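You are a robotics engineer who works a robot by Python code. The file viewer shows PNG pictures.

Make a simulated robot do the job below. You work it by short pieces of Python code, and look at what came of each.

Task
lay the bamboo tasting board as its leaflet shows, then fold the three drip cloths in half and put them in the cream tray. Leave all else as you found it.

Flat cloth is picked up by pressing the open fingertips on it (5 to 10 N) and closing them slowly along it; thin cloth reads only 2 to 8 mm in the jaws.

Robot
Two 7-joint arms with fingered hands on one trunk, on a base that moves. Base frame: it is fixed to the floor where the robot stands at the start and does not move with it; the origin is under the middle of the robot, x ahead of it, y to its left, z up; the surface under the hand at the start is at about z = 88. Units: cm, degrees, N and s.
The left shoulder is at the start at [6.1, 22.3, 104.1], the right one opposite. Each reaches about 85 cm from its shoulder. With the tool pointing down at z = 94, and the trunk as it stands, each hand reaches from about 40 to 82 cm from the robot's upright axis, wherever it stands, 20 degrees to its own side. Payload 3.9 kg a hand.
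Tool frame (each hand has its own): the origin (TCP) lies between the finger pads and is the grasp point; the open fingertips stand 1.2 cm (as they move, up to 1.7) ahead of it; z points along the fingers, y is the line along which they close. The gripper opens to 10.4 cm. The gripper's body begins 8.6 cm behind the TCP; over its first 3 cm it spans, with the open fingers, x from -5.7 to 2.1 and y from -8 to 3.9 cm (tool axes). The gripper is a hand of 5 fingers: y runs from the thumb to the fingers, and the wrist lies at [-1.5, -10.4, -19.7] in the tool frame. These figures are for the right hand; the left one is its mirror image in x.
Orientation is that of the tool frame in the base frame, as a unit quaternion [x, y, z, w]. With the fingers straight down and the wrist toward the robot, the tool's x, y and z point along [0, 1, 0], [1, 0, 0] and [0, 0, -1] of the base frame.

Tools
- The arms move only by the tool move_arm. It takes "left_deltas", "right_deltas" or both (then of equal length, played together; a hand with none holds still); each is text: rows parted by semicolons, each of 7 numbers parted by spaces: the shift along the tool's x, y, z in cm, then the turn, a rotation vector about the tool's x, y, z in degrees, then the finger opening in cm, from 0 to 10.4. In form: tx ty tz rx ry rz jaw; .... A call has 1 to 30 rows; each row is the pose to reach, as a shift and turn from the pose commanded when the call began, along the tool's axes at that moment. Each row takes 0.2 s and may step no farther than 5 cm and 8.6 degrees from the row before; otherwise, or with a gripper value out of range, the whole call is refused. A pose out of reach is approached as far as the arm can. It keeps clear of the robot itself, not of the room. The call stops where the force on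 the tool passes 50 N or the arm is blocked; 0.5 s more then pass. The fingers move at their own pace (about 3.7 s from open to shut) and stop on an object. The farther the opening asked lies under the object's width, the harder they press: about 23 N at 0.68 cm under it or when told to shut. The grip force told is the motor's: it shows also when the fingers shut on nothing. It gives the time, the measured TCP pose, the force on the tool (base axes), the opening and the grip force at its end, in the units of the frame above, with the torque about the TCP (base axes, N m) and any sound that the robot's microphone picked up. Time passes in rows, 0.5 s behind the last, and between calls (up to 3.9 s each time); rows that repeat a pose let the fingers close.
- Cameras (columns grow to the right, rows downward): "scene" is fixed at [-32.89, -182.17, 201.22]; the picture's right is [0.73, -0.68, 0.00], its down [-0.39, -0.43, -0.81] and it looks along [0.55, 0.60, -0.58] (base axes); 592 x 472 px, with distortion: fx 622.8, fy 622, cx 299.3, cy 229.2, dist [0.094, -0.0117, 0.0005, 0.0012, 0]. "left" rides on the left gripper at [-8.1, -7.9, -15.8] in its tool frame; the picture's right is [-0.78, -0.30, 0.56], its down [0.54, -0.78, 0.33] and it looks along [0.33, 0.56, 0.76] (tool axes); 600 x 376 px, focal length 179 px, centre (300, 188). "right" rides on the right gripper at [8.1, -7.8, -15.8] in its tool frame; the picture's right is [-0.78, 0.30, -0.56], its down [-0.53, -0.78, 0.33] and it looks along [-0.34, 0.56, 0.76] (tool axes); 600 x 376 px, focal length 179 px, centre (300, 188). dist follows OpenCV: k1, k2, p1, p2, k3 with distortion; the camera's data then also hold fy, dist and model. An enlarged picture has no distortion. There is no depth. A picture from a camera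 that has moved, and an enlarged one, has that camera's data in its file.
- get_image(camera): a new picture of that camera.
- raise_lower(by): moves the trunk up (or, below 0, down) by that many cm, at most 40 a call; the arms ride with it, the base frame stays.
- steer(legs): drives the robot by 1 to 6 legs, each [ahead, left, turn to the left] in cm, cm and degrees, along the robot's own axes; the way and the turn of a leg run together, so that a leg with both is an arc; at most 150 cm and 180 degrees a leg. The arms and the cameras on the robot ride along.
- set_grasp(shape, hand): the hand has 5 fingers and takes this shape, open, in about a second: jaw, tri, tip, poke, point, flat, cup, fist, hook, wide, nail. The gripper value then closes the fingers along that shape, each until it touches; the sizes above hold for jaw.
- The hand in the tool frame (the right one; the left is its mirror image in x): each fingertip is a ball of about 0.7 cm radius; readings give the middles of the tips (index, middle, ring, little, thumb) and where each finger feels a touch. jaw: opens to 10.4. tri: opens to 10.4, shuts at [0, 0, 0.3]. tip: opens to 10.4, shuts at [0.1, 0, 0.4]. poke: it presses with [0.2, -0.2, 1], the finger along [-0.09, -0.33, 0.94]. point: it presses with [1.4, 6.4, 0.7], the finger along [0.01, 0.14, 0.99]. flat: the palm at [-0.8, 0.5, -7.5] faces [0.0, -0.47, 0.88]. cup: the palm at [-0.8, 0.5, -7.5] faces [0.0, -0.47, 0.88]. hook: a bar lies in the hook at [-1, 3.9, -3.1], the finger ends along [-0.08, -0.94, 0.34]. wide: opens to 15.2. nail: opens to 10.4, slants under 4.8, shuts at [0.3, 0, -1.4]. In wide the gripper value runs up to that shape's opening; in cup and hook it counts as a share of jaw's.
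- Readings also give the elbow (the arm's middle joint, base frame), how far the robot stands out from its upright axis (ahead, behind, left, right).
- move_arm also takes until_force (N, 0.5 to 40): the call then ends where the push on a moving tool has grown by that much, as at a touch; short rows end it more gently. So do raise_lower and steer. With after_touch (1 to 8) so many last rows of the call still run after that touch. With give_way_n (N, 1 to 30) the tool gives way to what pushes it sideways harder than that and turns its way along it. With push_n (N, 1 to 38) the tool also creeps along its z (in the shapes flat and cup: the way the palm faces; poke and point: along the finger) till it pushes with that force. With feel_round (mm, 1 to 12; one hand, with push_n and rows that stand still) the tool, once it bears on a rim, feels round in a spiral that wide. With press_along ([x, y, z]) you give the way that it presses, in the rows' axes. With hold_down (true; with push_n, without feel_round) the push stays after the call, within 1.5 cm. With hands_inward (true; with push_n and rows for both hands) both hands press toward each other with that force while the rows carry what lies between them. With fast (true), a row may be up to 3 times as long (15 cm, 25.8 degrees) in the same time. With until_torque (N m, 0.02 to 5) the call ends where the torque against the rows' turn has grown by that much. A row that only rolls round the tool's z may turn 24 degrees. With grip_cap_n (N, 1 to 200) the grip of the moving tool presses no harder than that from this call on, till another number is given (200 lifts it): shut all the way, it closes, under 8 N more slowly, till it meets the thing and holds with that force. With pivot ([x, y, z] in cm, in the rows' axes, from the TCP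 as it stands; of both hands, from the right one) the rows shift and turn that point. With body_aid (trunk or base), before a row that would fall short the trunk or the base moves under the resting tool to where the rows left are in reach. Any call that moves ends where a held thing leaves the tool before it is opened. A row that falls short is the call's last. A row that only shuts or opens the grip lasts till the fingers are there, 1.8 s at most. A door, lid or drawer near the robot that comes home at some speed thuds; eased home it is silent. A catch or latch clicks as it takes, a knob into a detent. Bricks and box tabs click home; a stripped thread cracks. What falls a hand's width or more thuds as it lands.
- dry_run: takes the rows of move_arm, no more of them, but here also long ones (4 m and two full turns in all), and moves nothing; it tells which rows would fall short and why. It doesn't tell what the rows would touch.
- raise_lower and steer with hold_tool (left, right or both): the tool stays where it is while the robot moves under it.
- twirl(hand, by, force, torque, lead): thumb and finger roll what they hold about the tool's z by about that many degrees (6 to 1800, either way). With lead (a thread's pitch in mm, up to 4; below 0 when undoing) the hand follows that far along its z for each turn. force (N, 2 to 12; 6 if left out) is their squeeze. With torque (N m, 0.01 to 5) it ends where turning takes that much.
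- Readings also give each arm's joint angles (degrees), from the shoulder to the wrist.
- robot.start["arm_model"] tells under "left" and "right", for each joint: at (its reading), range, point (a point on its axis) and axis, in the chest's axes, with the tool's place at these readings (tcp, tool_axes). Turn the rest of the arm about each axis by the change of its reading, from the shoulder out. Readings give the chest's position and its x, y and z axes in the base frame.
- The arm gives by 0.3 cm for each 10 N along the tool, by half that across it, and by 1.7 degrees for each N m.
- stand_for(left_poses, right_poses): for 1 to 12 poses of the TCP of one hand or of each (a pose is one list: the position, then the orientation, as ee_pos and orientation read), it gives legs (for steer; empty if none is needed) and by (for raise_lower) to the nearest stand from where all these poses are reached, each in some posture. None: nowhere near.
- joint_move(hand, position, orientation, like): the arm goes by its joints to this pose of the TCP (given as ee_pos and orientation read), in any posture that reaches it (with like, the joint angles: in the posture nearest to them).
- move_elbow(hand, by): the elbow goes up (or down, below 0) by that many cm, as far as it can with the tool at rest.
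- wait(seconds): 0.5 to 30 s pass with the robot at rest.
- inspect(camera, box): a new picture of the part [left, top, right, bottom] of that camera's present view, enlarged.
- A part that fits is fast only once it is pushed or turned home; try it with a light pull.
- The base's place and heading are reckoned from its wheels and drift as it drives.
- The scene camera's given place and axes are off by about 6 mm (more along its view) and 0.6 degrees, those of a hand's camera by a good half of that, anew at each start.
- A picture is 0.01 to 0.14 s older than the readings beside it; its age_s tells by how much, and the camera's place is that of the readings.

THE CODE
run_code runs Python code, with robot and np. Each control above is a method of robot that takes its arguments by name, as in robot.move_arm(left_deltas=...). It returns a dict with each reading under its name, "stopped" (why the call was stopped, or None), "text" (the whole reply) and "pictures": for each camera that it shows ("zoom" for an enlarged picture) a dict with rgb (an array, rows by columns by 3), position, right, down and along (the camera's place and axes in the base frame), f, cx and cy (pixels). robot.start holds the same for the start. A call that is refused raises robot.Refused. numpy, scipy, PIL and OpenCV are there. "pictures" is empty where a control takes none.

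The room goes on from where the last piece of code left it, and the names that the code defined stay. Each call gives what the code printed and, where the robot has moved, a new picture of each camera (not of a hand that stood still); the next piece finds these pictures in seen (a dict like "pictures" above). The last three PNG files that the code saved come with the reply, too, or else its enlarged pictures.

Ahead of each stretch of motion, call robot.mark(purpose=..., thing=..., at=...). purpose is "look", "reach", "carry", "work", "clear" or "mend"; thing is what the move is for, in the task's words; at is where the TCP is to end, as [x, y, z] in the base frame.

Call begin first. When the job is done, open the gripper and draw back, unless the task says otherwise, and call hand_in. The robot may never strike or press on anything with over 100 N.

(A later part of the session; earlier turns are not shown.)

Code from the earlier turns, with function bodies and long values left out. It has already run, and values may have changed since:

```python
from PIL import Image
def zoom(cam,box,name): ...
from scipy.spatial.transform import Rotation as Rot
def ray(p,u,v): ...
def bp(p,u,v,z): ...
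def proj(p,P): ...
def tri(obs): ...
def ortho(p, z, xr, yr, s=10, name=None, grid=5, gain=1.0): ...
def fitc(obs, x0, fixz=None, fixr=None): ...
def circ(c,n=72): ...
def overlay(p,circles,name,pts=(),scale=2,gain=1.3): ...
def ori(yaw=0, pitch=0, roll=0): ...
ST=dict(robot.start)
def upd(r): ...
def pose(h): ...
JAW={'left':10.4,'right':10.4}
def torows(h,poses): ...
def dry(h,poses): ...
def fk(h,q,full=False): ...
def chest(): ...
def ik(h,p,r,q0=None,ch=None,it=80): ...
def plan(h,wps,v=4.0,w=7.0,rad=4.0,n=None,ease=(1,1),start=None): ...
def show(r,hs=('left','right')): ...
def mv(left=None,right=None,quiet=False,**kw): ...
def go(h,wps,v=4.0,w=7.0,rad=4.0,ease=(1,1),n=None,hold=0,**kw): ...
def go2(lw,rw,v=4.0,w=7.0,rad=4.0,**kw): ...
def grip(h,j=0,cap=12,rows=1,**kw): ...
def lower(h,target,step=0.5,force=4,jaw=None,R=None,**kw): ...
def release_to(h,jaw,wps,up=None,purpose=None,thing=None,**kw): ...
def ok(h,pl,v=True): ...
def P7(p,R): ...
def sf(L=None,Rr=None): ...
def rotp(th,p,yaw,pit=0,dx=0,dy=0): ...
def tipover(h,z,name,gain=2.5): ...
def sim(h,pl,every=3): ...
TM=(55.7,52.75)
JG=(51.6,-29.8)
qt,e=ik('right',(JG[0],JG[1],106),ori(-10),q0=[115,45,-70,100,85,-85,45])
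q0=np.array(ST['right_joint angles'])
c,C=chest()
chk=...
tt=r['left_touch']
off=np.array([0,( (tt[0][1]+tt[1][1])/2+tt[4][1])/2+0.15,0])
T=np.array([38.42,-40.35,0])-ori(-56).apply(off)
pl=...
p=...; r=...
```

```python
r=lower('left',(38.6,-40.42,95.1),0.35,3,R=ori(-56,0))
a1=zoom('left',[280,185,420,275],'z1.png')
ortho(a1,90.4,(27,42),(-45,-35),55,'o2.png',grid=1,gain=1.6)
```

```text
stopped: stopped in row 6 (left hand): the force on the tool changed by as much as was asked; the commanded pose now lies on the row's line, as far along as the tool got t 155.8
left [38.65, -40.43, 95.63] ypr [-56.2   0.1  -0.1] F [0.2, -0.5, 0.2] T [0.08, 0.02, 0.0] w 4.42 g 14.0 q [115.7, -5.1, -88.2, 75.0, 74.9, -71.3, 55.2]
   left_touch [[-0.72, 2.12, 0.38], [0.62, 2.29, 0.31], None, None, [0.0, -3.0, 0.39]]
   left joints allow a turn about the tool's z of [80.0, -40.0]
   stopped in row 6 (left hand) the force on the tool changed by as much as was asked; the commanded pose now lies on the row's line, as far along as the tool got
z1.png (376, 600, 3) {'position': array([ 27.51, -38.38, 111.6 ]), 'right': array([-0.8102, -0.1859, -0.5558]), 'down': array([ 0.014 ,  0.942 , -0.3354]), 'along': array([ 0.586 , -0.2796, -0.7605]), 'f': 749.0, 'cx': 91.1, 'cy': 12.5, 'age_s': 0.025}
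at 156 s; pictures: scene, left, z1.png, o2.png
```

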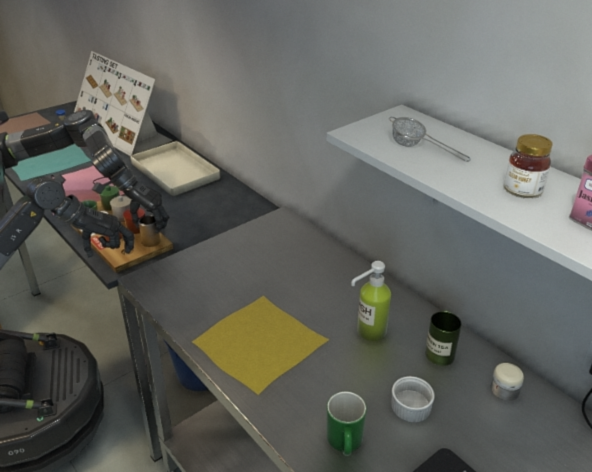

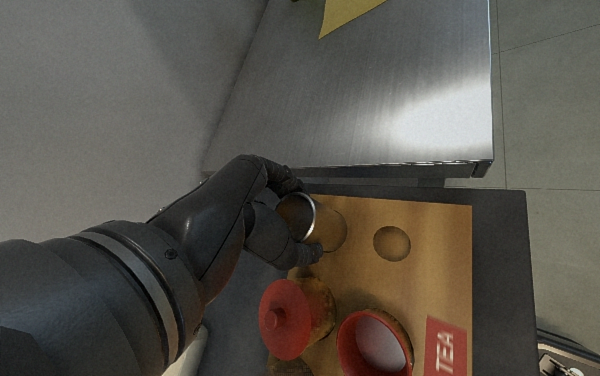

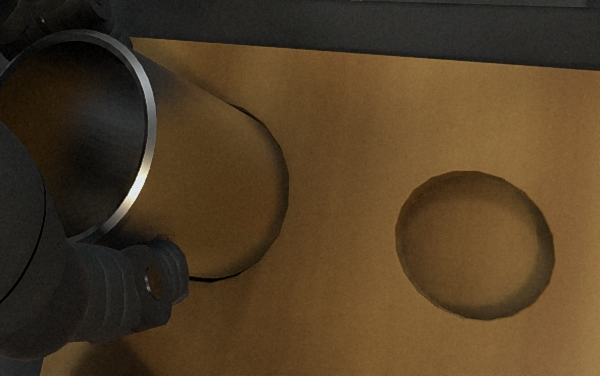

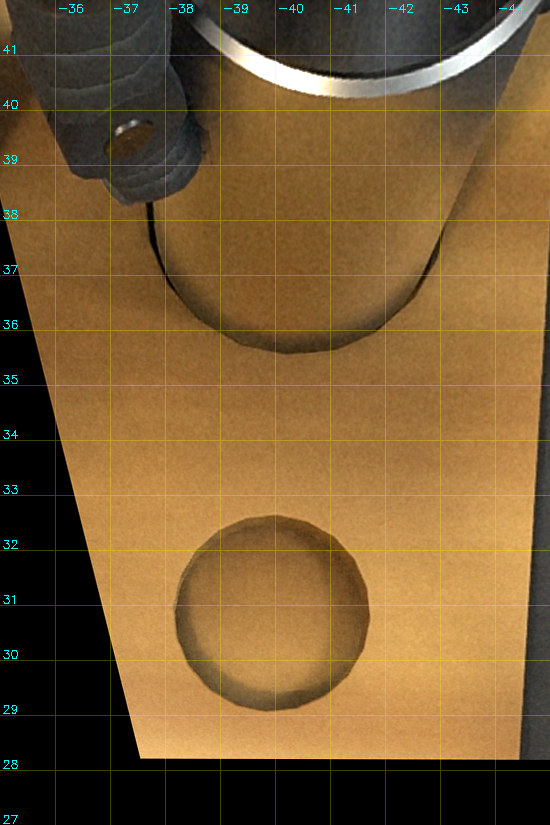

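```python
p,R=pose('left');JAW['left']=6.2
pl=plan('left',[((p[0],p[1],103.5),ori(-56),6.2),((46,10,104),ori(-25),5.4),((50,46,103),ori(0),5.4),((TM[0],TM[1],101.5),ori(0),5.4),((TM[0],TM[1],98.5),ori(0),5.4)],rad=4,v=4.8)
print(len(pl))
if ok('left',pl+[(np.array([TM[0],TM[1],93.6]),ori(0),5)]):
    robot.mark(purpose='clear',thing='steel jug',at=[p[0],p[1],103.5])
    r=grip('left',6.2,10)
    robot.mark(purpose='reach',thing='sand timer',at=[TM[0],TM[1],93.6])
    r=mv(left=pl);print(r['left_elbow'])
    a1=zoom('left',[260,175,380,275],'z2.png')
    ortho(a1,95.9,(50,62),(47,59),50,'o1.png',grid=1,gain=2)
    z2=zoom('scene',[30,70,110,140],'z1.png')
```

```text
24
every row is in reach
stopped: None t 157.4
left [38.65, -40.43, 95.65] ypr [-56.2   0.2  -0.1] F [0.2, -0.6, 0.3] T [0.1, 0.04, -0.01] w 6.27 g 0.1 q [115.7, -5.0, -88.2, 75.1, 74.8, -71.3, 55.3]
   left_mean force [0.17, -0.59, 0.29]
   right_mean force [-0.11, -0.12, 0.15]
   left joints allow a turn about the tool's z of [80.0, -40.0]
[[-0.95, 3.78, 0.38], [0.78, 3.87, 0.47], [2.57, -0.7, -5.65], [3.69, -0.86, -6.3], [0.01, -3.91, 0.32]]
stopped: None t 163.5
left [55.33, 52.84, 98.66] ypr [ 0.3 -0.1 -0.1] F [0.0, -0.6, 0.3] T [0.08, 0.02, 0.04] w 5.37 g 0.1 q [116.1, 112.2, -68.9, 84.1, 82.3, -87.6, -4.8]
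   left joints allow a turn about the tool's z of [60.0, -80.0]
[20.1, 49.6, 101.7]
z2.png (376, 600, 3) {'position': array([ 47.52,  44.7 , 114.65]), 'right': array([-0.294 , -0.7778, -0.5555]), 'down': array([-0.779 ,  0.5317, -0.3323]), 'along': array([ 0.5539,  0.335 , -0.7623]), 'f': 674.1, 'cx': 224.8, 'cy': 48.9, 'age_s': 0.039}
z1.png (476, 592, 3) {'position': array([ -32.89, -182.17,  201.22]), 'right': array([ 0.7349, -0.6782,  0.    ]), 'down': array([-0.3934, -0.4263, -0.8146]), 'along': array([ 0.5524,  0.5986, -0.5801]), 'f': 4267.8, 'cx': 1843.7, 'cy': 1078.3, 'age_s': 0.034}
at 164 s; pictures: scene, left, z2.png, o1.png, z1.png
```

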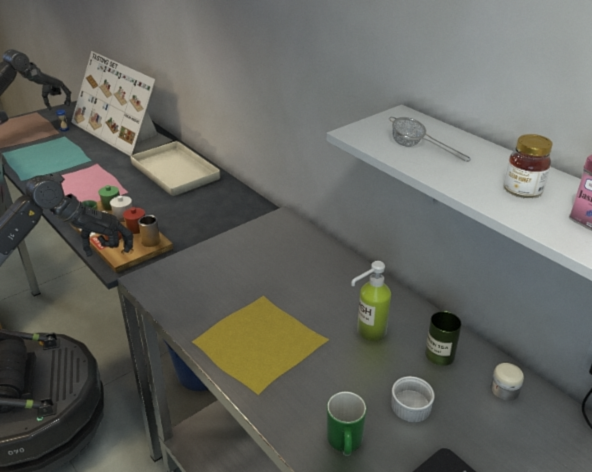

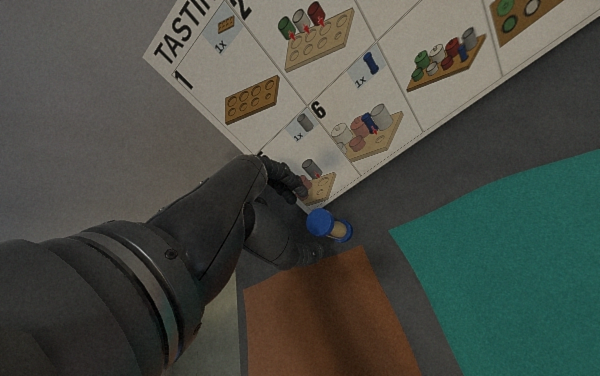

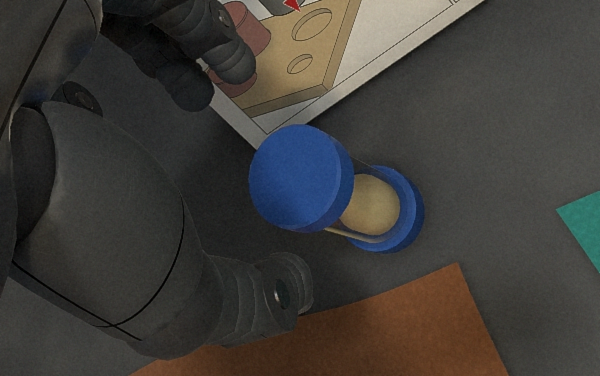

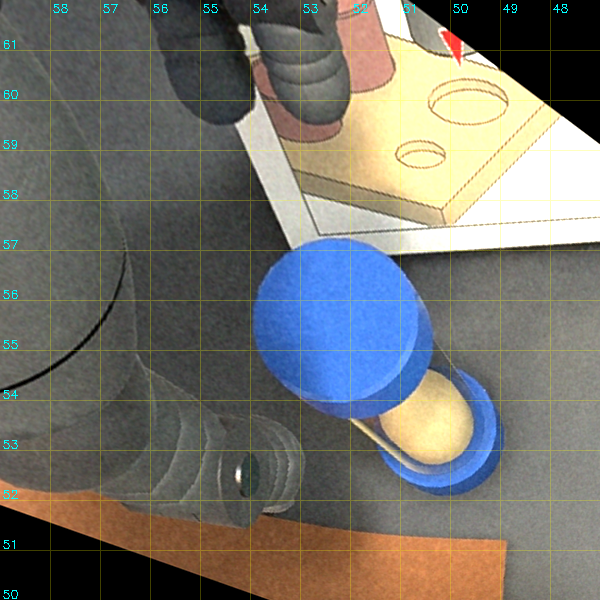

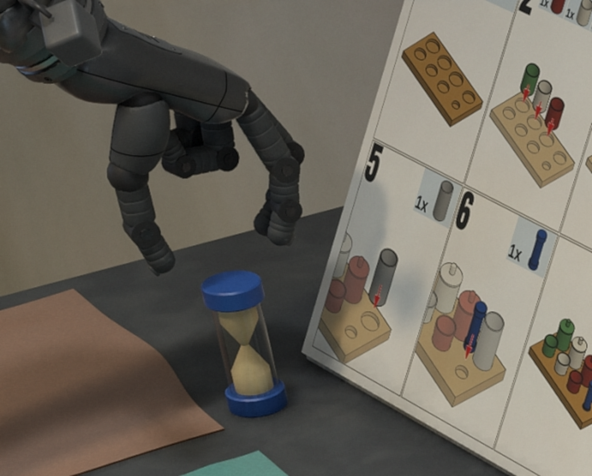

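```python
r=go('left',[((55.75,52.55,97.2),ori(0),5.0),((55.75,52.55,93.7),ori(0),5.0)],v=1.8,rad=.7)
r=grip('left',0,7.5)
z2=zoom('scene',[30,80,100,140],'z1.png')
a1=zoom('left',[270,180,370,270],'z2.png')
```

```text
stopped: None t 164.9
left [55.79, 52.53, 93.66] ypr [-0.3 -0.1 -0.1] F [-0.2, -0.4, 0.0] T [0.05, -0.03, 0.03] w 4.97 g 0.0 q [116.0, 116.0, -78.3, 87.2, 84.4, -78.4, -4.7]
   left joints allow a turn about the tool's z of [70.0, -90.0]
stopped: None t 167.1
left [55.77, 52.54, 93.71] ypr [-0.2 -0.1 -0.1] F [-0.3, -0.5, 0.7] T [0.04, -0.02, 0.03] w 1.8 g 6.0 q [116.0, 116.0, -78.2, 87.2, 84.4, -78.5, -4.7]
   left_mean force [-0.27, -0.5, 0.31]
   left_touch [[-0.81, 1.01, 0.55], [0.64, 1.08, 0.43], None, None, [0.02, -1.43, 0.32]]
   right_mean force [-0.03, -0.13, -0.02]
   left joints allow a turn about the tool's z of [70.0, -90.0]
[[-1.07, 1.43, 0.5], [0.89, 1.53, 0.38], [2.46, -0.68, -6.21], [3.62, -0.78, -6.66], [0.05, -2.07, 0.32]]
z1.png (476, 592, 3) {'position': array([ -32.89, -182.17,  201.22]), 'right': array([ 0.7349, -0.6782,  0.    ]), 'down': array([-0.3934, -0.4263, -0.8146]), 'along': array([ 0.5524,  0.5986, -0.5801]), 'f': 4979.1, 'cx': 2141.1, 'cy': 1178.6, 'age_s': 0.026}
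z2.png (376, 600, 3) {'position': array([ 47.89,  44.48, 109.71]), 'right': array([-0.3012, -0.7754, -0.555 ]), 'down': array([-0.7742,  0.5386, -0.3324]), 'along': array([ 0.5566,  0.3296, -0.7626]), 'f': 749.0, 'cx': 216.4, 'cy': 33.4, 'age_s': 0.031}
at 167 s; pictures: scene, left, z1.png, z2.png
```

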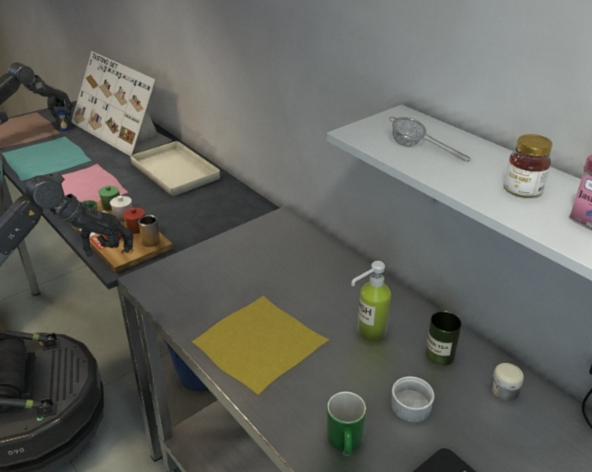

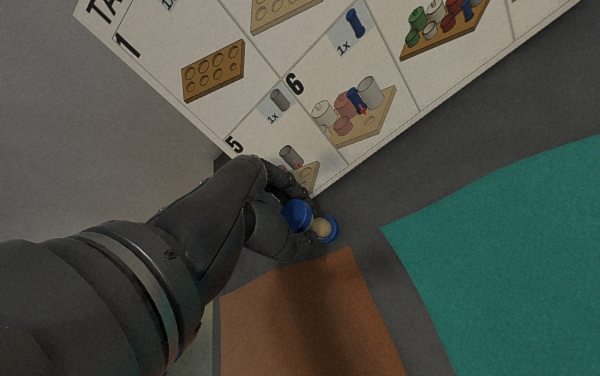

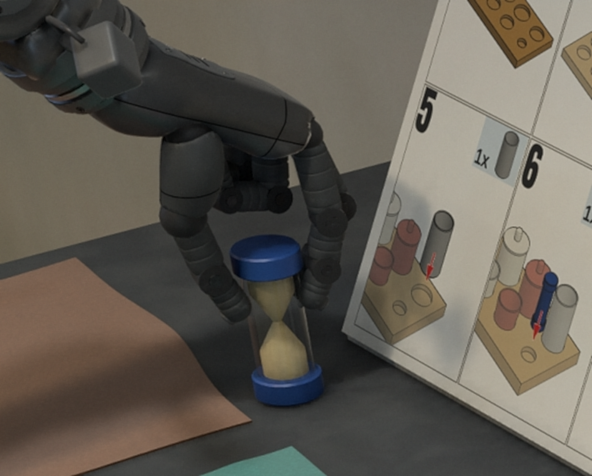

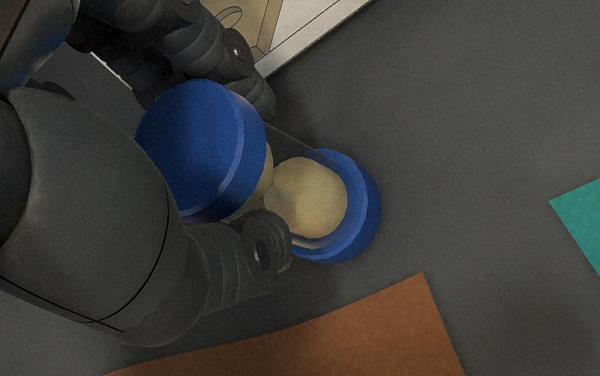

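```python
p,R=pose('left')
T=(30.9,-39.87)
robot.mark(purpose='carry',thing='sand timer',at=[T[0],T[1],95.1])
pl=plan('left',[((p[0]-1,p[1]-.5,101),ori(0),0),((47,40,104.5),ori(-5),0),((44,8,105),ori(-26),0),((T[0],T[1],105),ori(-56),0),((T[0],T[1],96.5),ori(-56),0)],v=4.6,rad=4)
print(len(pl))
if len(pl)<=30 and ok('left',pl):
    r=mv(left=pl);print(r['left_elbow'])
    a1=zoom('left',[285,185,370,260],'z1.png')
    ortho(a1,90.4,(27,35),(-44,-36),90,'o2.png',grid=1,gain=2)
    z2=zoom('scene',[90,190,170,260],'z2.png')
```

```text
26
every row is in reach
stopped: None t 173.4
left [30.93, -39.89, 96.01] ypr [-55.9  -0.2   0.1] F [-0.4, -0.9, -0.3] T [0.12, -0.05, 0.04] w 1.8 g 7.3 q [121.4, -9.1, -90.1, 82.7, 77.3, -73.2, 67.7]
   left_touch [[-0.76, 0.97, 0.4], [0.46, 1.03, 0.28], None, None, [0.05, -1.69, 0.31]]
   left joints allow a turn about the tool's z of [100.0, -30.0]
[39.0, -2.6, 115.6]
z1.png (376, 600, 3) {'position': array([ 19.77, -38.  , 112.  ]), 'right': array([-0.8088, -0.186 , -0.5579]), 'down': array([ 0.0095,  0.9444, -0.3287]), 'along': array([ 0.588 , -0.2712, -0.762 ]), 'f': 898.8, 'cx': 162.1, 'cy': 15.0, 'age_s': 0.032}
z2.png (476, 592, 3) {'position': array([ -32.89, -182.17,  201.22]), 'right': array([ 0.7349, -0.6782,  0.    ]), 'down': array([-0.3934, -0.4263, -0.8146]), 'along': array([ 0.5524,  0.5986, -0.5801]), 'f': 4247.8, 'cx': 1442.5, 'cy': 266.9, 'age_s': 0.027}
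at 173 s; pictures: scene, left, z1.png, o2.png, z2.png
```

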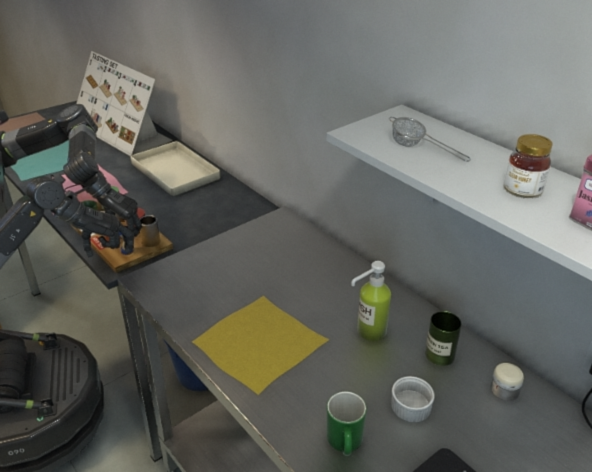

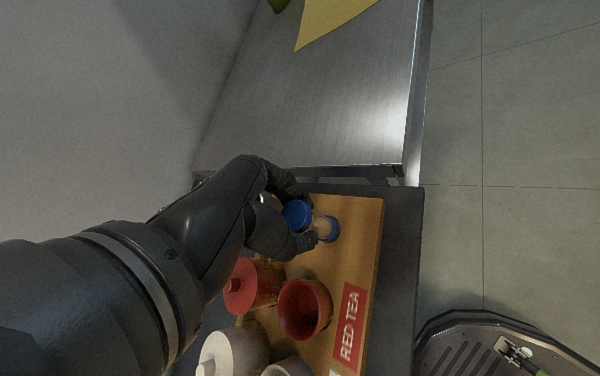

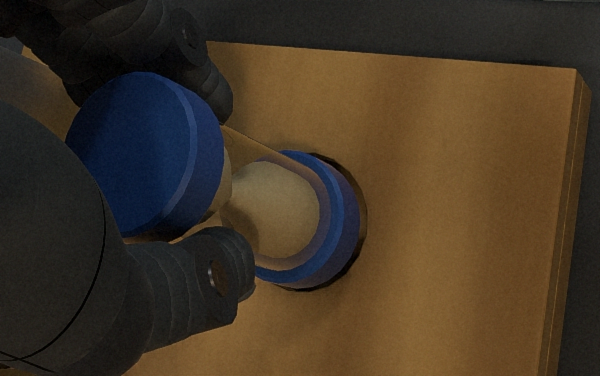

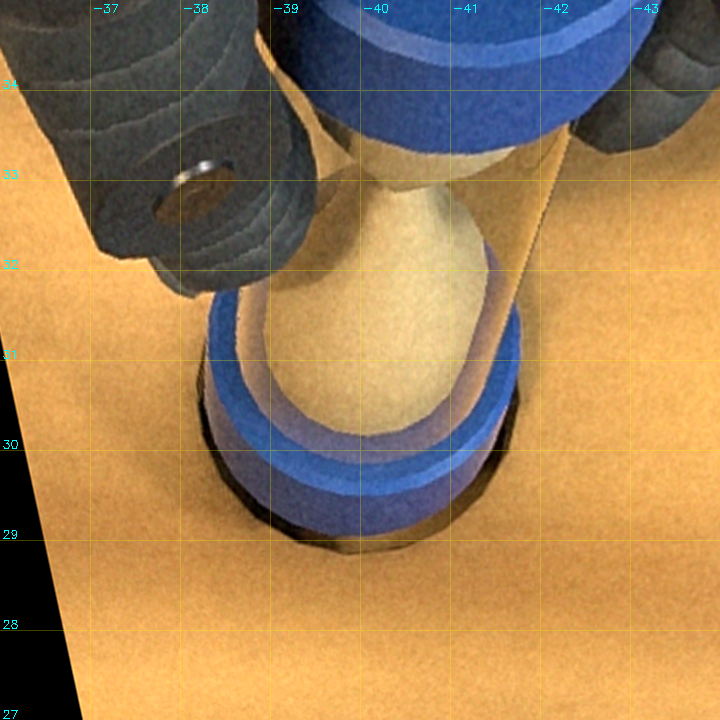

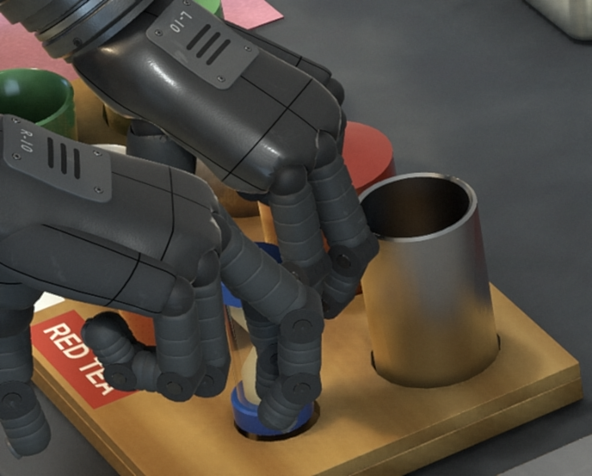

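```python
r=lower('left',(31.0,-39.94,94.7),0.3,2.5,R=ori(-55.9,-0.1))
a1=zoom('left',[285,185,370,260],'z1.png')
z2=zoom('scene',[90,190,170,260],'z2.png')
```

```text
stopped: stopped in row 5 (left hand): the force on the tool changed by as much as was asked; the commanded pose now lies on the row's line, as far along as the tool got t 175.0
left [31.03, -39.93, 95.05] ypr [-55.9  -0.2   0.1] F [0.0, -0.1, 0.0] T [0.0, -0.01, 0.0] w 1.84 g 7.2 q [120.4, -9.1, -90.8, 83.2, 76.2, -72.7, 68.2]
   left_touch [[-0.77, 0.94, 0.39], [0.51, 1.05, 0.25], None, None, [-0.05, -1.66, 0.26]]
   left joints allow a turn about the tool's z of [100.0, -30.0]
   stopped in row 5 (left hand) the force on the tool changed by as much as was asked; the commanded pose now lies on the row's line, as far along as the tool got
z1.png (376, 600, 3) {'position': array([ 19.87, -38.05, 111.03]), 'right': array([-0.809 , -0.1854, -0.5577]), 'down': array([ 0.0097,  0.9446, -0.328 ]), 'along': array([ 0.5877, -0.2708, -0.7625]), 'f': 898.8, 'cx': 162.1, 'cy': 15.0, 'age_s': 0.031}
z2.png (476, 592, 3) {'position': array([ -32.89, -182.17,  201.22]), 'right': array([ 0.7349, -0.6782,  0.    ]), 'down': array([-0.3934, -0.4263, -0.8146]), 'along': array([ 0.5524,  0.5986, -0.5801]), 'f': 4247.8, 'cx': 1442.5, 'cy': 266.9, 'age_s': 0.027}
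at 175 s; pictures: scene, left, z1.png, z2.png
```

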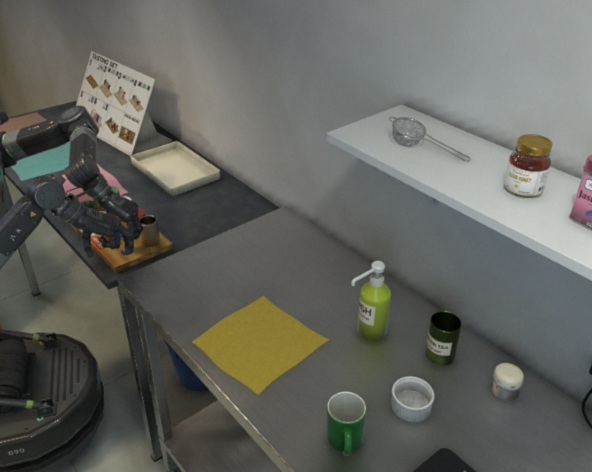

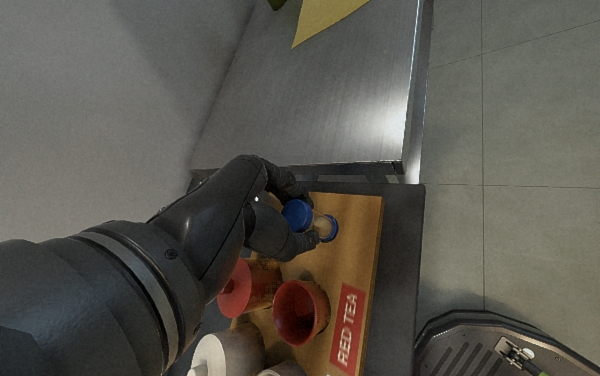

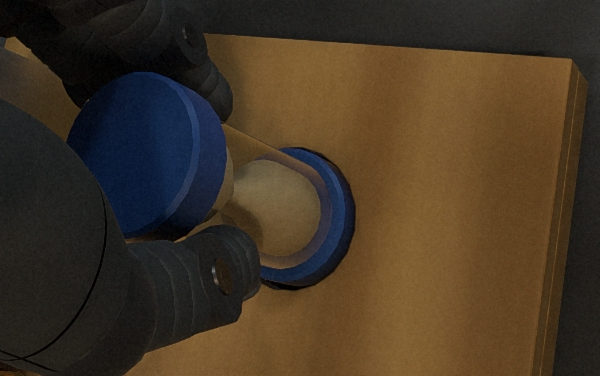

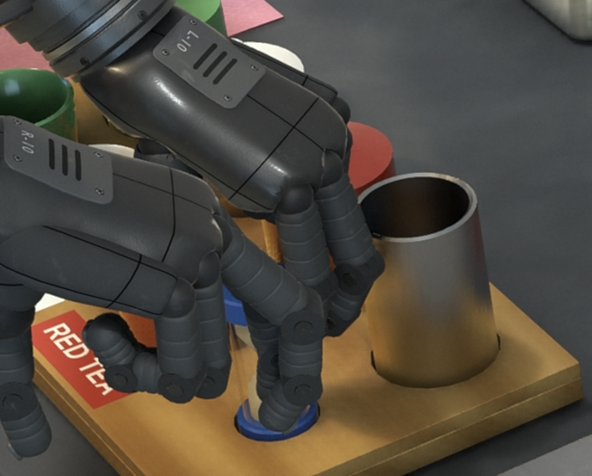

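```python
p,R=pose('left');JAW['left']=4.8
pl=plan('left',[((p[0],p[1],104),ori(-56),4.8),((39,-8.7,107),ori(-43),4.5)],rad=3,v=4)
if ok('left',pl):
    robot.mark(purpose='clear',thing='sand timer',at=[39,-8.7,107])
    r=grip('left',4.8,10)
    r=mv(left=pl);print(r['left_elbow'])
z2=zoom('scene',[60,170,190,280],'z2.png')
z3=zoom('left',[330,20,520,200],'z3.png')
sc=seen['scene']
print('leg',bp(sc,36,294,0),'leg r',bp(sc,157,459,0))
```

```text
every row is in reach
stopped: None t 176.8
left [31.03, -39.91, 95.07] ypr [-55.9  -0.2   0.1] F [0.0, 0.0, -0.1] T [-0.01, 0.0, -0.01] w 4.89 g 0.0 q [120.5, -9.0, -90.8, 83.2, 76.2, -72.7, 68.3]
   left_mean force [0.0, 0.0, -0.06]
   right_mean force [-0.02, 0.15, 0.24]
   left joints allow a turn about the tool's z of [100.0, -30.0]
[[-0.9, 3.11, 0.44], [0.86, 3.07, 0.42], [2.46, -0.69, -5.64], [3.73, -0.78, -6.21], [-0.01, -3.34, 0.26]]
stopped: None t 179.6
left [38.91, -8.67, 106.96] ypr [-43.3   0.3   0. ] F [0.1, -0.2, 0.0] T [0.02, 0.0, 0.01] w 4.59 g 0.2 q [134.4, 43.4, -77.8, 124.3, 96.3, -89.8, 67.9]
   left joints allow a turn about the tool's z of [200.0, -150.0]
[43.3, 26.8, 118.6]
z2.png (476, 592, 3) {'position': array([ -32.89, -182.17,  201.22]), 'right': array([ 0.7349, -0.6782,  0.    ]), 'down': array([-0.3934, -0.4263, -0.8146]), 'along': array([ 0.5524,  0.5986, -0.5801]), 'f': 2701.7, 'cx': 1045.1, 'cy': 256.2, 'age_s': 0.025}
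z3.png (376, 600, 3) {'position': array([ 27.54,  -9.14, 122.89]), 'right': array([-0.7458, -0.3633, -0.5584]), 'down': array([-0.1962,  0.9209, -0.3371]), 'along': array([ 0.6365, -0.1418, -0.7581]), 'f': 374.5, 'cx': 38.9, 'cy': 350.9, 'age_s': 0.03}
leg [29.61889701 71.73161299  0.        ] leg r [ 23.18434753 -45.21204475   0.        ]
at 180 s; pictures: scene, left, z2.png, z3.png
```

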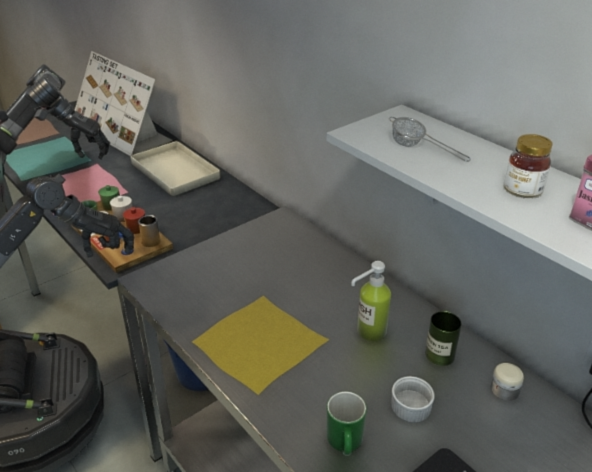

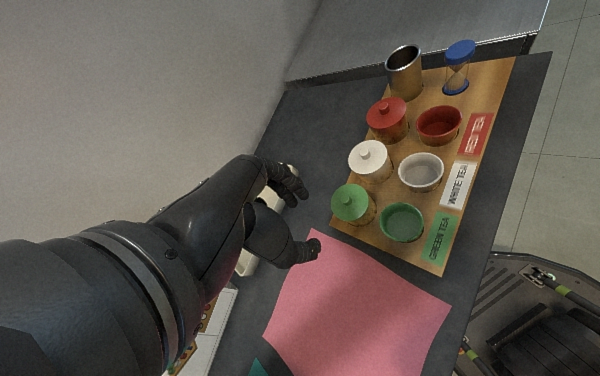

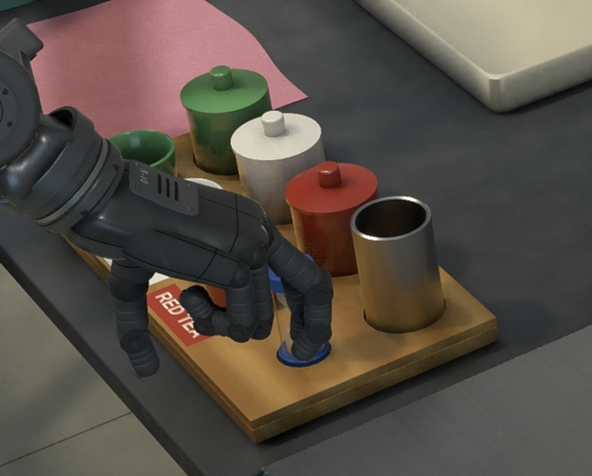

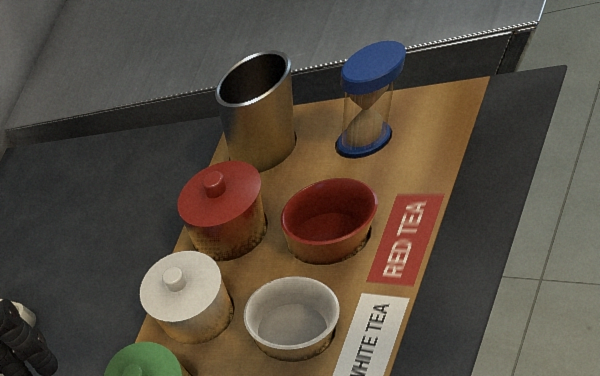

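```python
ortho(seen['left'],88.5,(18,62),(-14,26),20,'o1.png',grid=2,gain=1.3)
c_now,C_now=chest();b=ST['robot x, y, heading']
Rb=Rot.from_euler('z',b[2],degrees=True)
c_loc=Rb.inv().apply(c_now-[b[0],b[1],0]);C_loc=Rb.inv().as_matrix()@C_now
print(b,c_loc)
def chest_at(x,y,th):
    R=Rot.from_euler('z',th,degrees=True);return R.apply(c_loc)+[x,y,0],R.as_matrix()@C_loc
QN=[112,45,-75,110,78,-85,55]
def test(stand,items):
    ch=chest_at(*stand)
    for nm,h,p,yw,pit in items:
        q,e=ik(h,p,ori(yw,pit),QN,ch,150);pts=ch[0]+fk(h,q,True)[2]@ch[1].T
        print('  ',nm,h,np.round(q),'err',round(e,1),'elbow',np.round(pts[3]))
items=[('pink','left',(38.5,17,89.5),-24,0),('pink','right',(37,-4.5,89.5),16,0),
 ('teal','left',(40.5,45,89.5),-15,0),('teal','right',(39,23.5,89.5),25,0),
 ('trayhi','left',(78,5,103),-24,20),('trayhi','right',(76.5,-16.5,103),16,20),
 ('traylo','left',(65,6,91),-24,15),('traylo','right',(63.5,-15.5,91),16,15)]
for s in [(-1,6,-4),(-1,12,-4),(-3,10,0)]:
    print(s);test(s,items)
```

```text
[-0.12, 0.17, -26.7] [  2.45570142  -0.20887919 104.81      ]
(-1, 6, -4)
   pink left [103.  57. -80. 143.  67. -82.  68.] err 0.0 elbow [ 28.  53. 105.]
   pink right [105.  42. -82. 140.  64. -87.  78.] err 0.0 elbow [ 28. -39. 106.]
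   teal left [ 99. 104. -79. 125.  89. -62.  12.] err 0.0 elbow [  3.  60. 105.]
   teal right [108.  -9. -87. 100.  62. -84.  82.] err 0.0 elbow [ 36. -12. 109.]
   trayhi left [108.   9. -75.  43.  69. -52.  16.] err 0.0 elbow [ 39.  29. 109.]
   trayhi right [107.  24. -72.  48.  76. -52.   4.] err 0.0 elbow [ 33. -30. 108.]
   traylo left [ 99.  29. -83.  91.  52. -59.  50.] err 0.0 elbow [ 37.  40. 104.]
   traylo right [ 97.  46. -79.  94.  61. -53.  35.] err 0.0 elbow [ 26. -40. 103.]
(-1, 12, -4)
   pink left [105.  42. -82. 139.  64. -86.  77.] err 0.0 elbow [ 34.  53. 106.]
   pink right [103.  57. -80. 142.  67. -81.  67.] err 0.0 elbow [ 22. -38. 105.]
   teal left [ 99.  98. -78. 133.  82. -65.  27.] err 0.0 elbow [  6.  67. 105.]
   teal right [108.   2. -86. 111.  62. -85.  82.] err 0.0 elbow [ 36. -12. 108.]
   trayhi left [110.  -2. -75.  30.  69. -50.  15.] err 0.0 elbow [ 39.  29. 110.]
   trayhi right [107.  27. -70.  43.  82. -53.  -6.] err 0.0 elbow [ 33. -26. 108.]
   traylo left [100.  20. -84.  84.  50. -60.  54.] err 0.0 elbow [ 39.  41. 104.]
   traylo right [ 96.  52. -78.  92.  68. -50.  25.] err 0.0 elbow [ 24. -37. 103.]
(-3, 10, 0)
   pink left [104.  42. -82. 134.  65. -82.  69.] err 0.0 elbow [ 29.  53. 106.]
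   pink right [103.  57. -80. 141.  66. -83.  70.] err 0.0 elbow [ 23. -39. 106.]
   teal left [ 98.  90. -77. 125.  82. -64.  23.] err 0.0 elbow [  5.  65. 104.]
   teal right [107.   3. -87. 107.  61. -85.  81.] err 0.0 elbow [ 36. -12. 108.]
   trayhi left [111. -12. -75.  12.  79. -44.   0.] err 1.3 elbow [ 34.  24. 111.]
   trayhi right [107.  29. -70.  43.  81. -53.  -4.] err 0.0 elbow [ 33. -27. 108.]
   traylo left [100.  15. -84.  76.  53. -56.  46.] err 0.0 elbow [ 35.  39. 104.]
   traylo right [ 96.  54. -78.  91.  66. -50.  28.] err 0.0 elbow [ 24. -38. 103.]
at 180 s; pictures: o1.png
```

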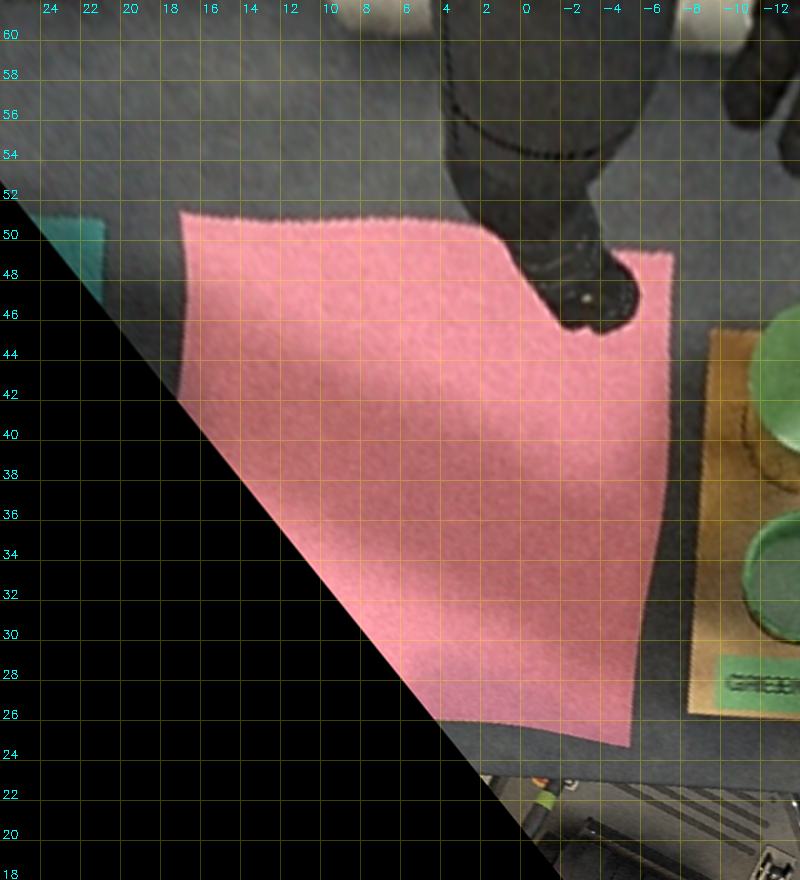

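```python
def jsim(h,qt,n=11):
    q0=np.array(ST[h+'_joint angles']);c,C=chest()
    for s in np.linspace(0,1,n):
        q=q0+(qt-q0)*s;P,T,pts,ax=fk(h,q,True)
        print('   ',round(s,1),np.round(c+C@P),'z',np.round((C@T)[:,2],2),'elbow',np.round(c+C@pts[3]))
for tgt,yw in (((29.8,-27.6,110),-7.7),((24,-42,110),-15)):
  for q0 in ([135,55,-80,125,95,-90,60],[115,55,-65,125,85,-95,60]):
    qt,e=ik('right',tgt,ori(yw),q0=q0);print(tgt,np.round(qt),round(e,2));jsim('right',qt,9)
```

```text
(29.8, -27.6, 110) [137.  45. -78. 120. 101. -90.  60.] 0.01
    0.0 [ 19. -56. 106.] z [ 0.01 -0.   -1.  ] elbow [-17. -53. 109.]
    0.1 [ 18. -56. 105.] z [ 0.09  0.12 -0.99] elbow [-18. -53. 105.]
    0.2 [ 19. -54. 104.] z [ 0.16  0.25 -0.96] elbow [-17. -53. 102.]
    0.4 [ 22. -51. 103.] z [ 0.19  0.35 -0.92] elbow [-13. -54. 100.]
    0.5 [ 26. -46. 105.] z [ 0.18  0.42 -0.89] elbow [ -9. -55. 100.]
    0.6 [ 28. -40. 106.] z [ 0.13  0.42 -0.9 ] elbow [ -4. -55. 102.]
    0.8 [ 30. -34. 108.] z [ 0.07  0.34 -0.94] elbow [ -0. -55. 106.]
    0.9 [ 30. -30. 109.] z [ 0.03  0.2  -0.98] elbow [  2. -54. 112.]
    1.0 [ 30. -28. 110.] z [ 0. -0. -1.] elbow [  3. -51. 119.]
(29.8, -27.6, 110) [ 124.   42.  -62.  120.   95. -101.   61.] 0.0
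    0.0 [ 19. -56. 106.] z [ 0.01 -0.   -1.  ] elbow [-17. -53. 109.]
    0.1 [ 17. -56. 104.] z [ 0.08  0.12 -0.99] elbow [-18. -53. 105.]
    0.2 [ 18. -55. 103.] z [ 0.14  0.25 -0.96] elbow [-17. -53. 102.]
    0.4 [ 21. -51. 103.] z [ 0.17  0.35 -0.92] elbow [-14. -54.  99.]
    0.5 [ 24. -47. 103.] z [ 0.16  0.41 -0.9 ] elbow [ -9. -55.  98.]
    0.6 [ 27. -42. 105.] z [ 0.11  0.42 -0.9 ] elbow [ -4. -55.  99.]
    0.8 [ 29. -36. 107.] z [ 0.06  0.35 -0.94] elbow [  1. -55. 103.]
    0.9 [ 30. -31. 109.] z [ 0.02  0.21 -0.98] elbow [  5. -54. 109.]
    1.0 [ 30. -28. 110.] z [ 0. -0. -1.] elbow [  7. -51. 115.]
(24, -42, 110) [137.  68. -78. 118. 100. -95.  41.] 0.0
    0.0 [ 19. -56. 106.] z [ 0.01 -0.   -1.  ] elbow [-17. -53. 109.]
    0.1 [ 17. -56. 105.] z [ 0.05  0.06 -1.  ] elbow [-18. -52. 107.]
    0.2 [ 17. -55. 105.] z [ 0.08  0.13 -0.99] elbow [-18. -53. 105.]
    0.4 [ 19. -54. 104.] z [ 0.11  0.19 -0.98] elbow [-16. -53. 104.]
    0.5 [ 20. -51. 105.] z [ 0.11  0.22 -0.97] elbow [-14. -54. 103.]
    0.6 [ 22. -48. 106.] z [ 0.09  0.22 -0.97] elbow [-12. -55. 104.]
    0.8 [ 23. -46. 107.] z [ 0.07  0.18 -0.98] elbow [-10. -55. 106.]
    0.9 [ 24. -43. 108.] z [ 0.03  0.11 -0.99] elbow [ -8. -55. 109.]
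    1.0 [ 24. -42. 110.] z [ 0. -0. -1.] elbow [ -8. -54. 113.]
(24, -42, 110) [ 121.   66.  -59.  118.   96. -102.   42.] 0.0
    0.0 [ 19. -56. 106.] z [ 0.01 -0.   -1.  ] elbow [-17. -53. 109.]
    0.1 [ 17. -56. 105.] z [ 0.04  0.06 -1.  ] elbow [-18. -53. 107.]
    0.2 [ 17. -56. 105.] z [ 0.07  0.13 -0.99] elbow [-18. -53. 105.]
    0.4 [ 18. -54. 104.] z [ 0.09  0.18 -0.98] elbow [-16. -53. 103.]
    0.5 [ 19. -52. 104.] z [ 0.1   0.22 -0.97] elbow [-14. -54. 102.]
    0.6 [ 21. -49. 105.] z [ 0.09  0.22 -0.97] elbow [-12. -55. 102.]
    0.8 [ 23. -47. 107.] z [ 0.06  0.19 -0.98] elbow [ -9. -55. 104.]
    0.9 [ 24. -44. 108.] z [ 0.03  0.11 -0.99] elbow [ -7. -55. 107.]
    1.0 [ 24. -42. 110.] z [ 0.  0. -1.] elbow [ -5. -55. 111.]
at 180 s; pictures: none, as the robot has not moved
```

```python
robot.mark(purpose='reach',thing='pink drip cloth',at=[37.3,-4.1,89.7])
r=upd(robot.joint_move(hand='right',position=[29.8,-27.6,110],orientation=[float(x) for x in ori(-7.7).as_quat()],like=[137,45,-78,120,101,-90,60]));show(r);print(r['right_elbow'])
if r['stopped'] is None:
    r=upd(robot.steer(legs=[[-3.5,9.2,22.7]]));show(r);print(r['robot x, y, heading'],r['left_elbow'],r['right_elbow'],r['stands out'])
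```

```text
stopped: None t 185.5
left [38.99, -8.62, 106.97] ypr [-43.3   0.3   0. ] F [0.0, -0.2, 0.1] T [0.03, 0.01, 0.0] w 4.59 g 0.1 q [134.5, 43.3, -77.8, 124.2, 96.4, -89.9, 67.9]
right [29.75, -27.61, 110.06] ypr [-7.5 -0.2 -0. ] F [0.1, -0.1, 0.4] T [0.02, 0.04, 0.01] w 7.46 g 0.0 q [135.3, 44.8, -74.7, 119.4, 100.1, -92.3, 60.3]
[3.5, -51.0, 118.7]
stopped: None t 187.5
left [38.53, 16.25, 106.98] ypr [-21.5   0.3   0.1] F [-0.1, -0.7, 0.2] T [0.1, 0.0, 0.05] w 4.59 g 0.1 q [134.5, 43.3, -77.8, 124.2, 96.5, -89.9, 67.9]
right [37.03, -4.82, 110.04] ypr [14.2 -0.2 -0.1] F [-0.1, 0.2, 0.3] T [-0.04, -0.01, -0.01] w 7.46 g 0.1 q [135.3, 44.8, -74.7, 119.4, 100.0, -92.3, 60.2]
[-0.91, 9.96, -4.8] [29.4, 50.7, 118.6] [21.3, -36.4, 118.7] [46.0, 43.0, 50.0, 51.0]
at 187 s; pictures: scene, right, left
```

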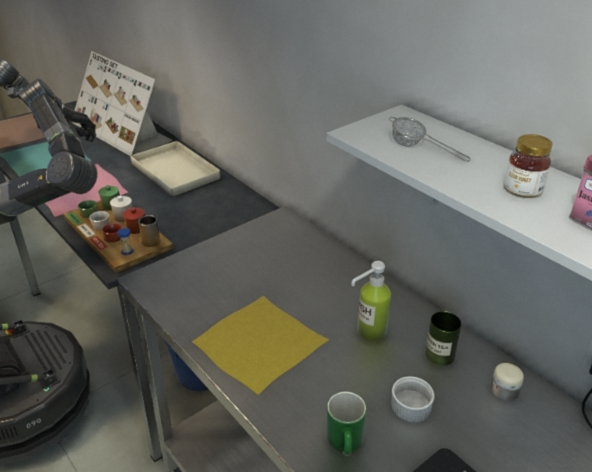

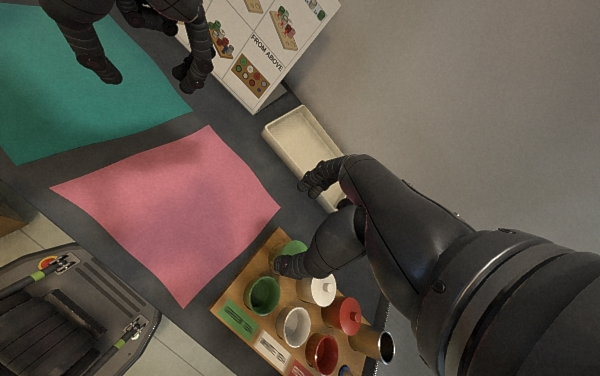

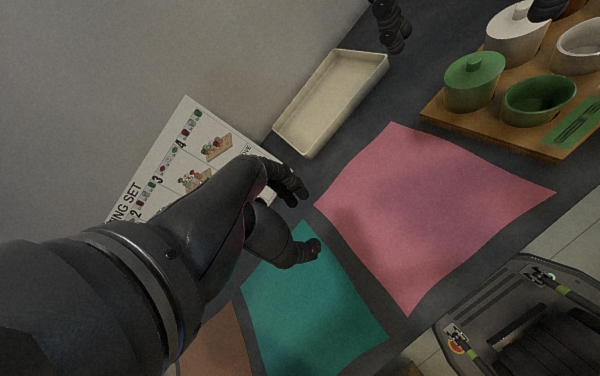

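```python
CR=dict(seen['right']);CL=dict(seen['left'])
cr=zoom('right',[30,100,300,320],'z1.png')
tl=zoom('left',[255,35,405,170],'z2.png')
ortho(cr,88.5,(20,56),(-14,26),25,'o1.png',grid=2,gain=1.2)
ortho(CL,88.5,(20,60),(-14,56),15,'o2.png',grid=2,gain=1.5)
Image.open('z2.png').save('z2.png')
```

```text
z1.png (376, 600, 3) {'position': array([ 27.41,   1.19, 125.96]), 'right': array([ 0.4771, -0.6789,  0.5581]), 'down': array([-0.6241, -0.7088, -0.3288]), 'along': array([ 0.6188, -0.1914, -0.7619]), 'f': 306.4, 'cx': 512.7, 'cy': 150.4, 'age_s': 0.035}
z2.png (376, 600, 3) {'position': array([ 28.16,  11.6 , 122.92]), 'right': array([-0.5581, -0.6141, -0.558 ]), 'down': array([-0.5238,  0.7822, -0.3371]), 'along': array([ 0.6435,  0.1042, -0.7583]), 'f': 499.4, 'cx': 216.4, 'cy': 426.1, 'age_s': 0.044}
at 187 s; pictures: o1.png, o2.png, z2.png
```

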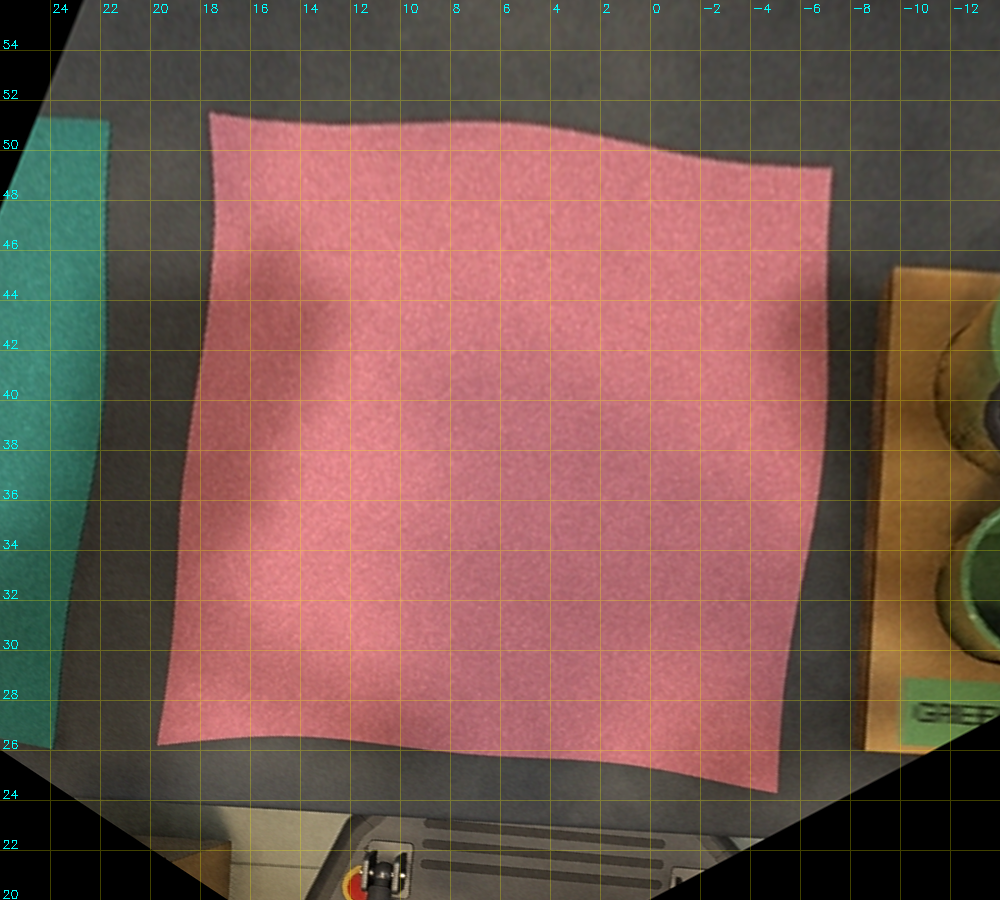

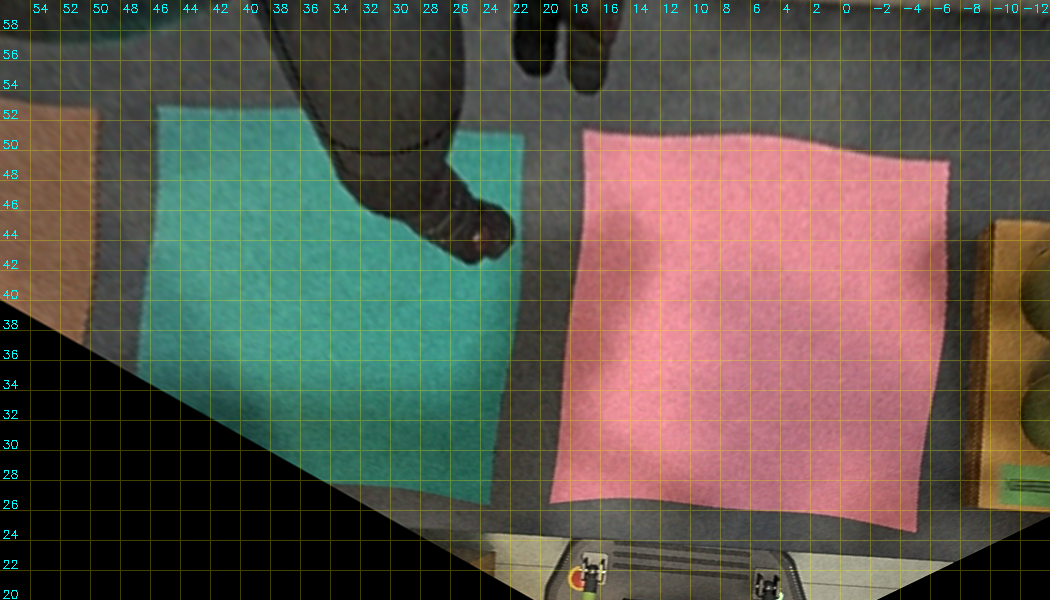

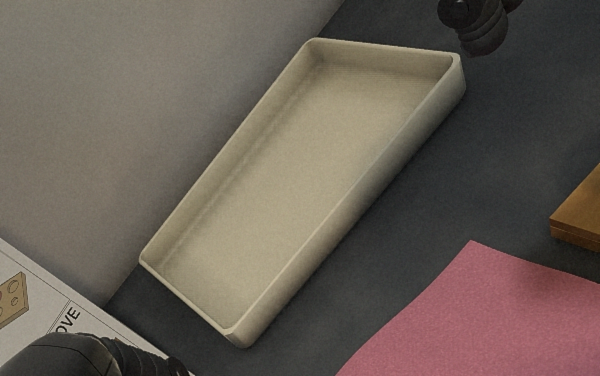

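```python
tr=zoom('right',[225,60,345,180],'z3.png')
ortho(tl,91.2,(54,86),(-26,18),22,'o1.png',grid=2,gain=1.3)
ortho(tr,91.2,(54,86),(-26,18),22,'o2.png',grid=2,gain=1.3)
print('leaflet top right',tri([(CL,186,95),(CR,343,3)]),' bottom right',bp(CR,253,114,88.6))
```

```text
z3.png (376, 600, 3) {'position': array([ 27.41,   1.19, 125.96]), 'right': array([ 0.4771, -0.6789,  0.5581]), 'down': array([-0.6241, -0.7088, -0.3288]), 'along': array([ 0.6188, -0.1914, -0.7619]), 'f': 561.8, 'cx': 347.0, 'cy': 401.1, 'age_s': 0.035}
leaflet top right (array([ 78.98831739,  15.24819539, 114.45421755]), [array([-3.5, -1.9]), array([-2.2,  3.9])])  bottom right [63.74566001 14.68775752 88.6       ]
at 187 s; pictures: z3.png, o1.png, o2.png
```

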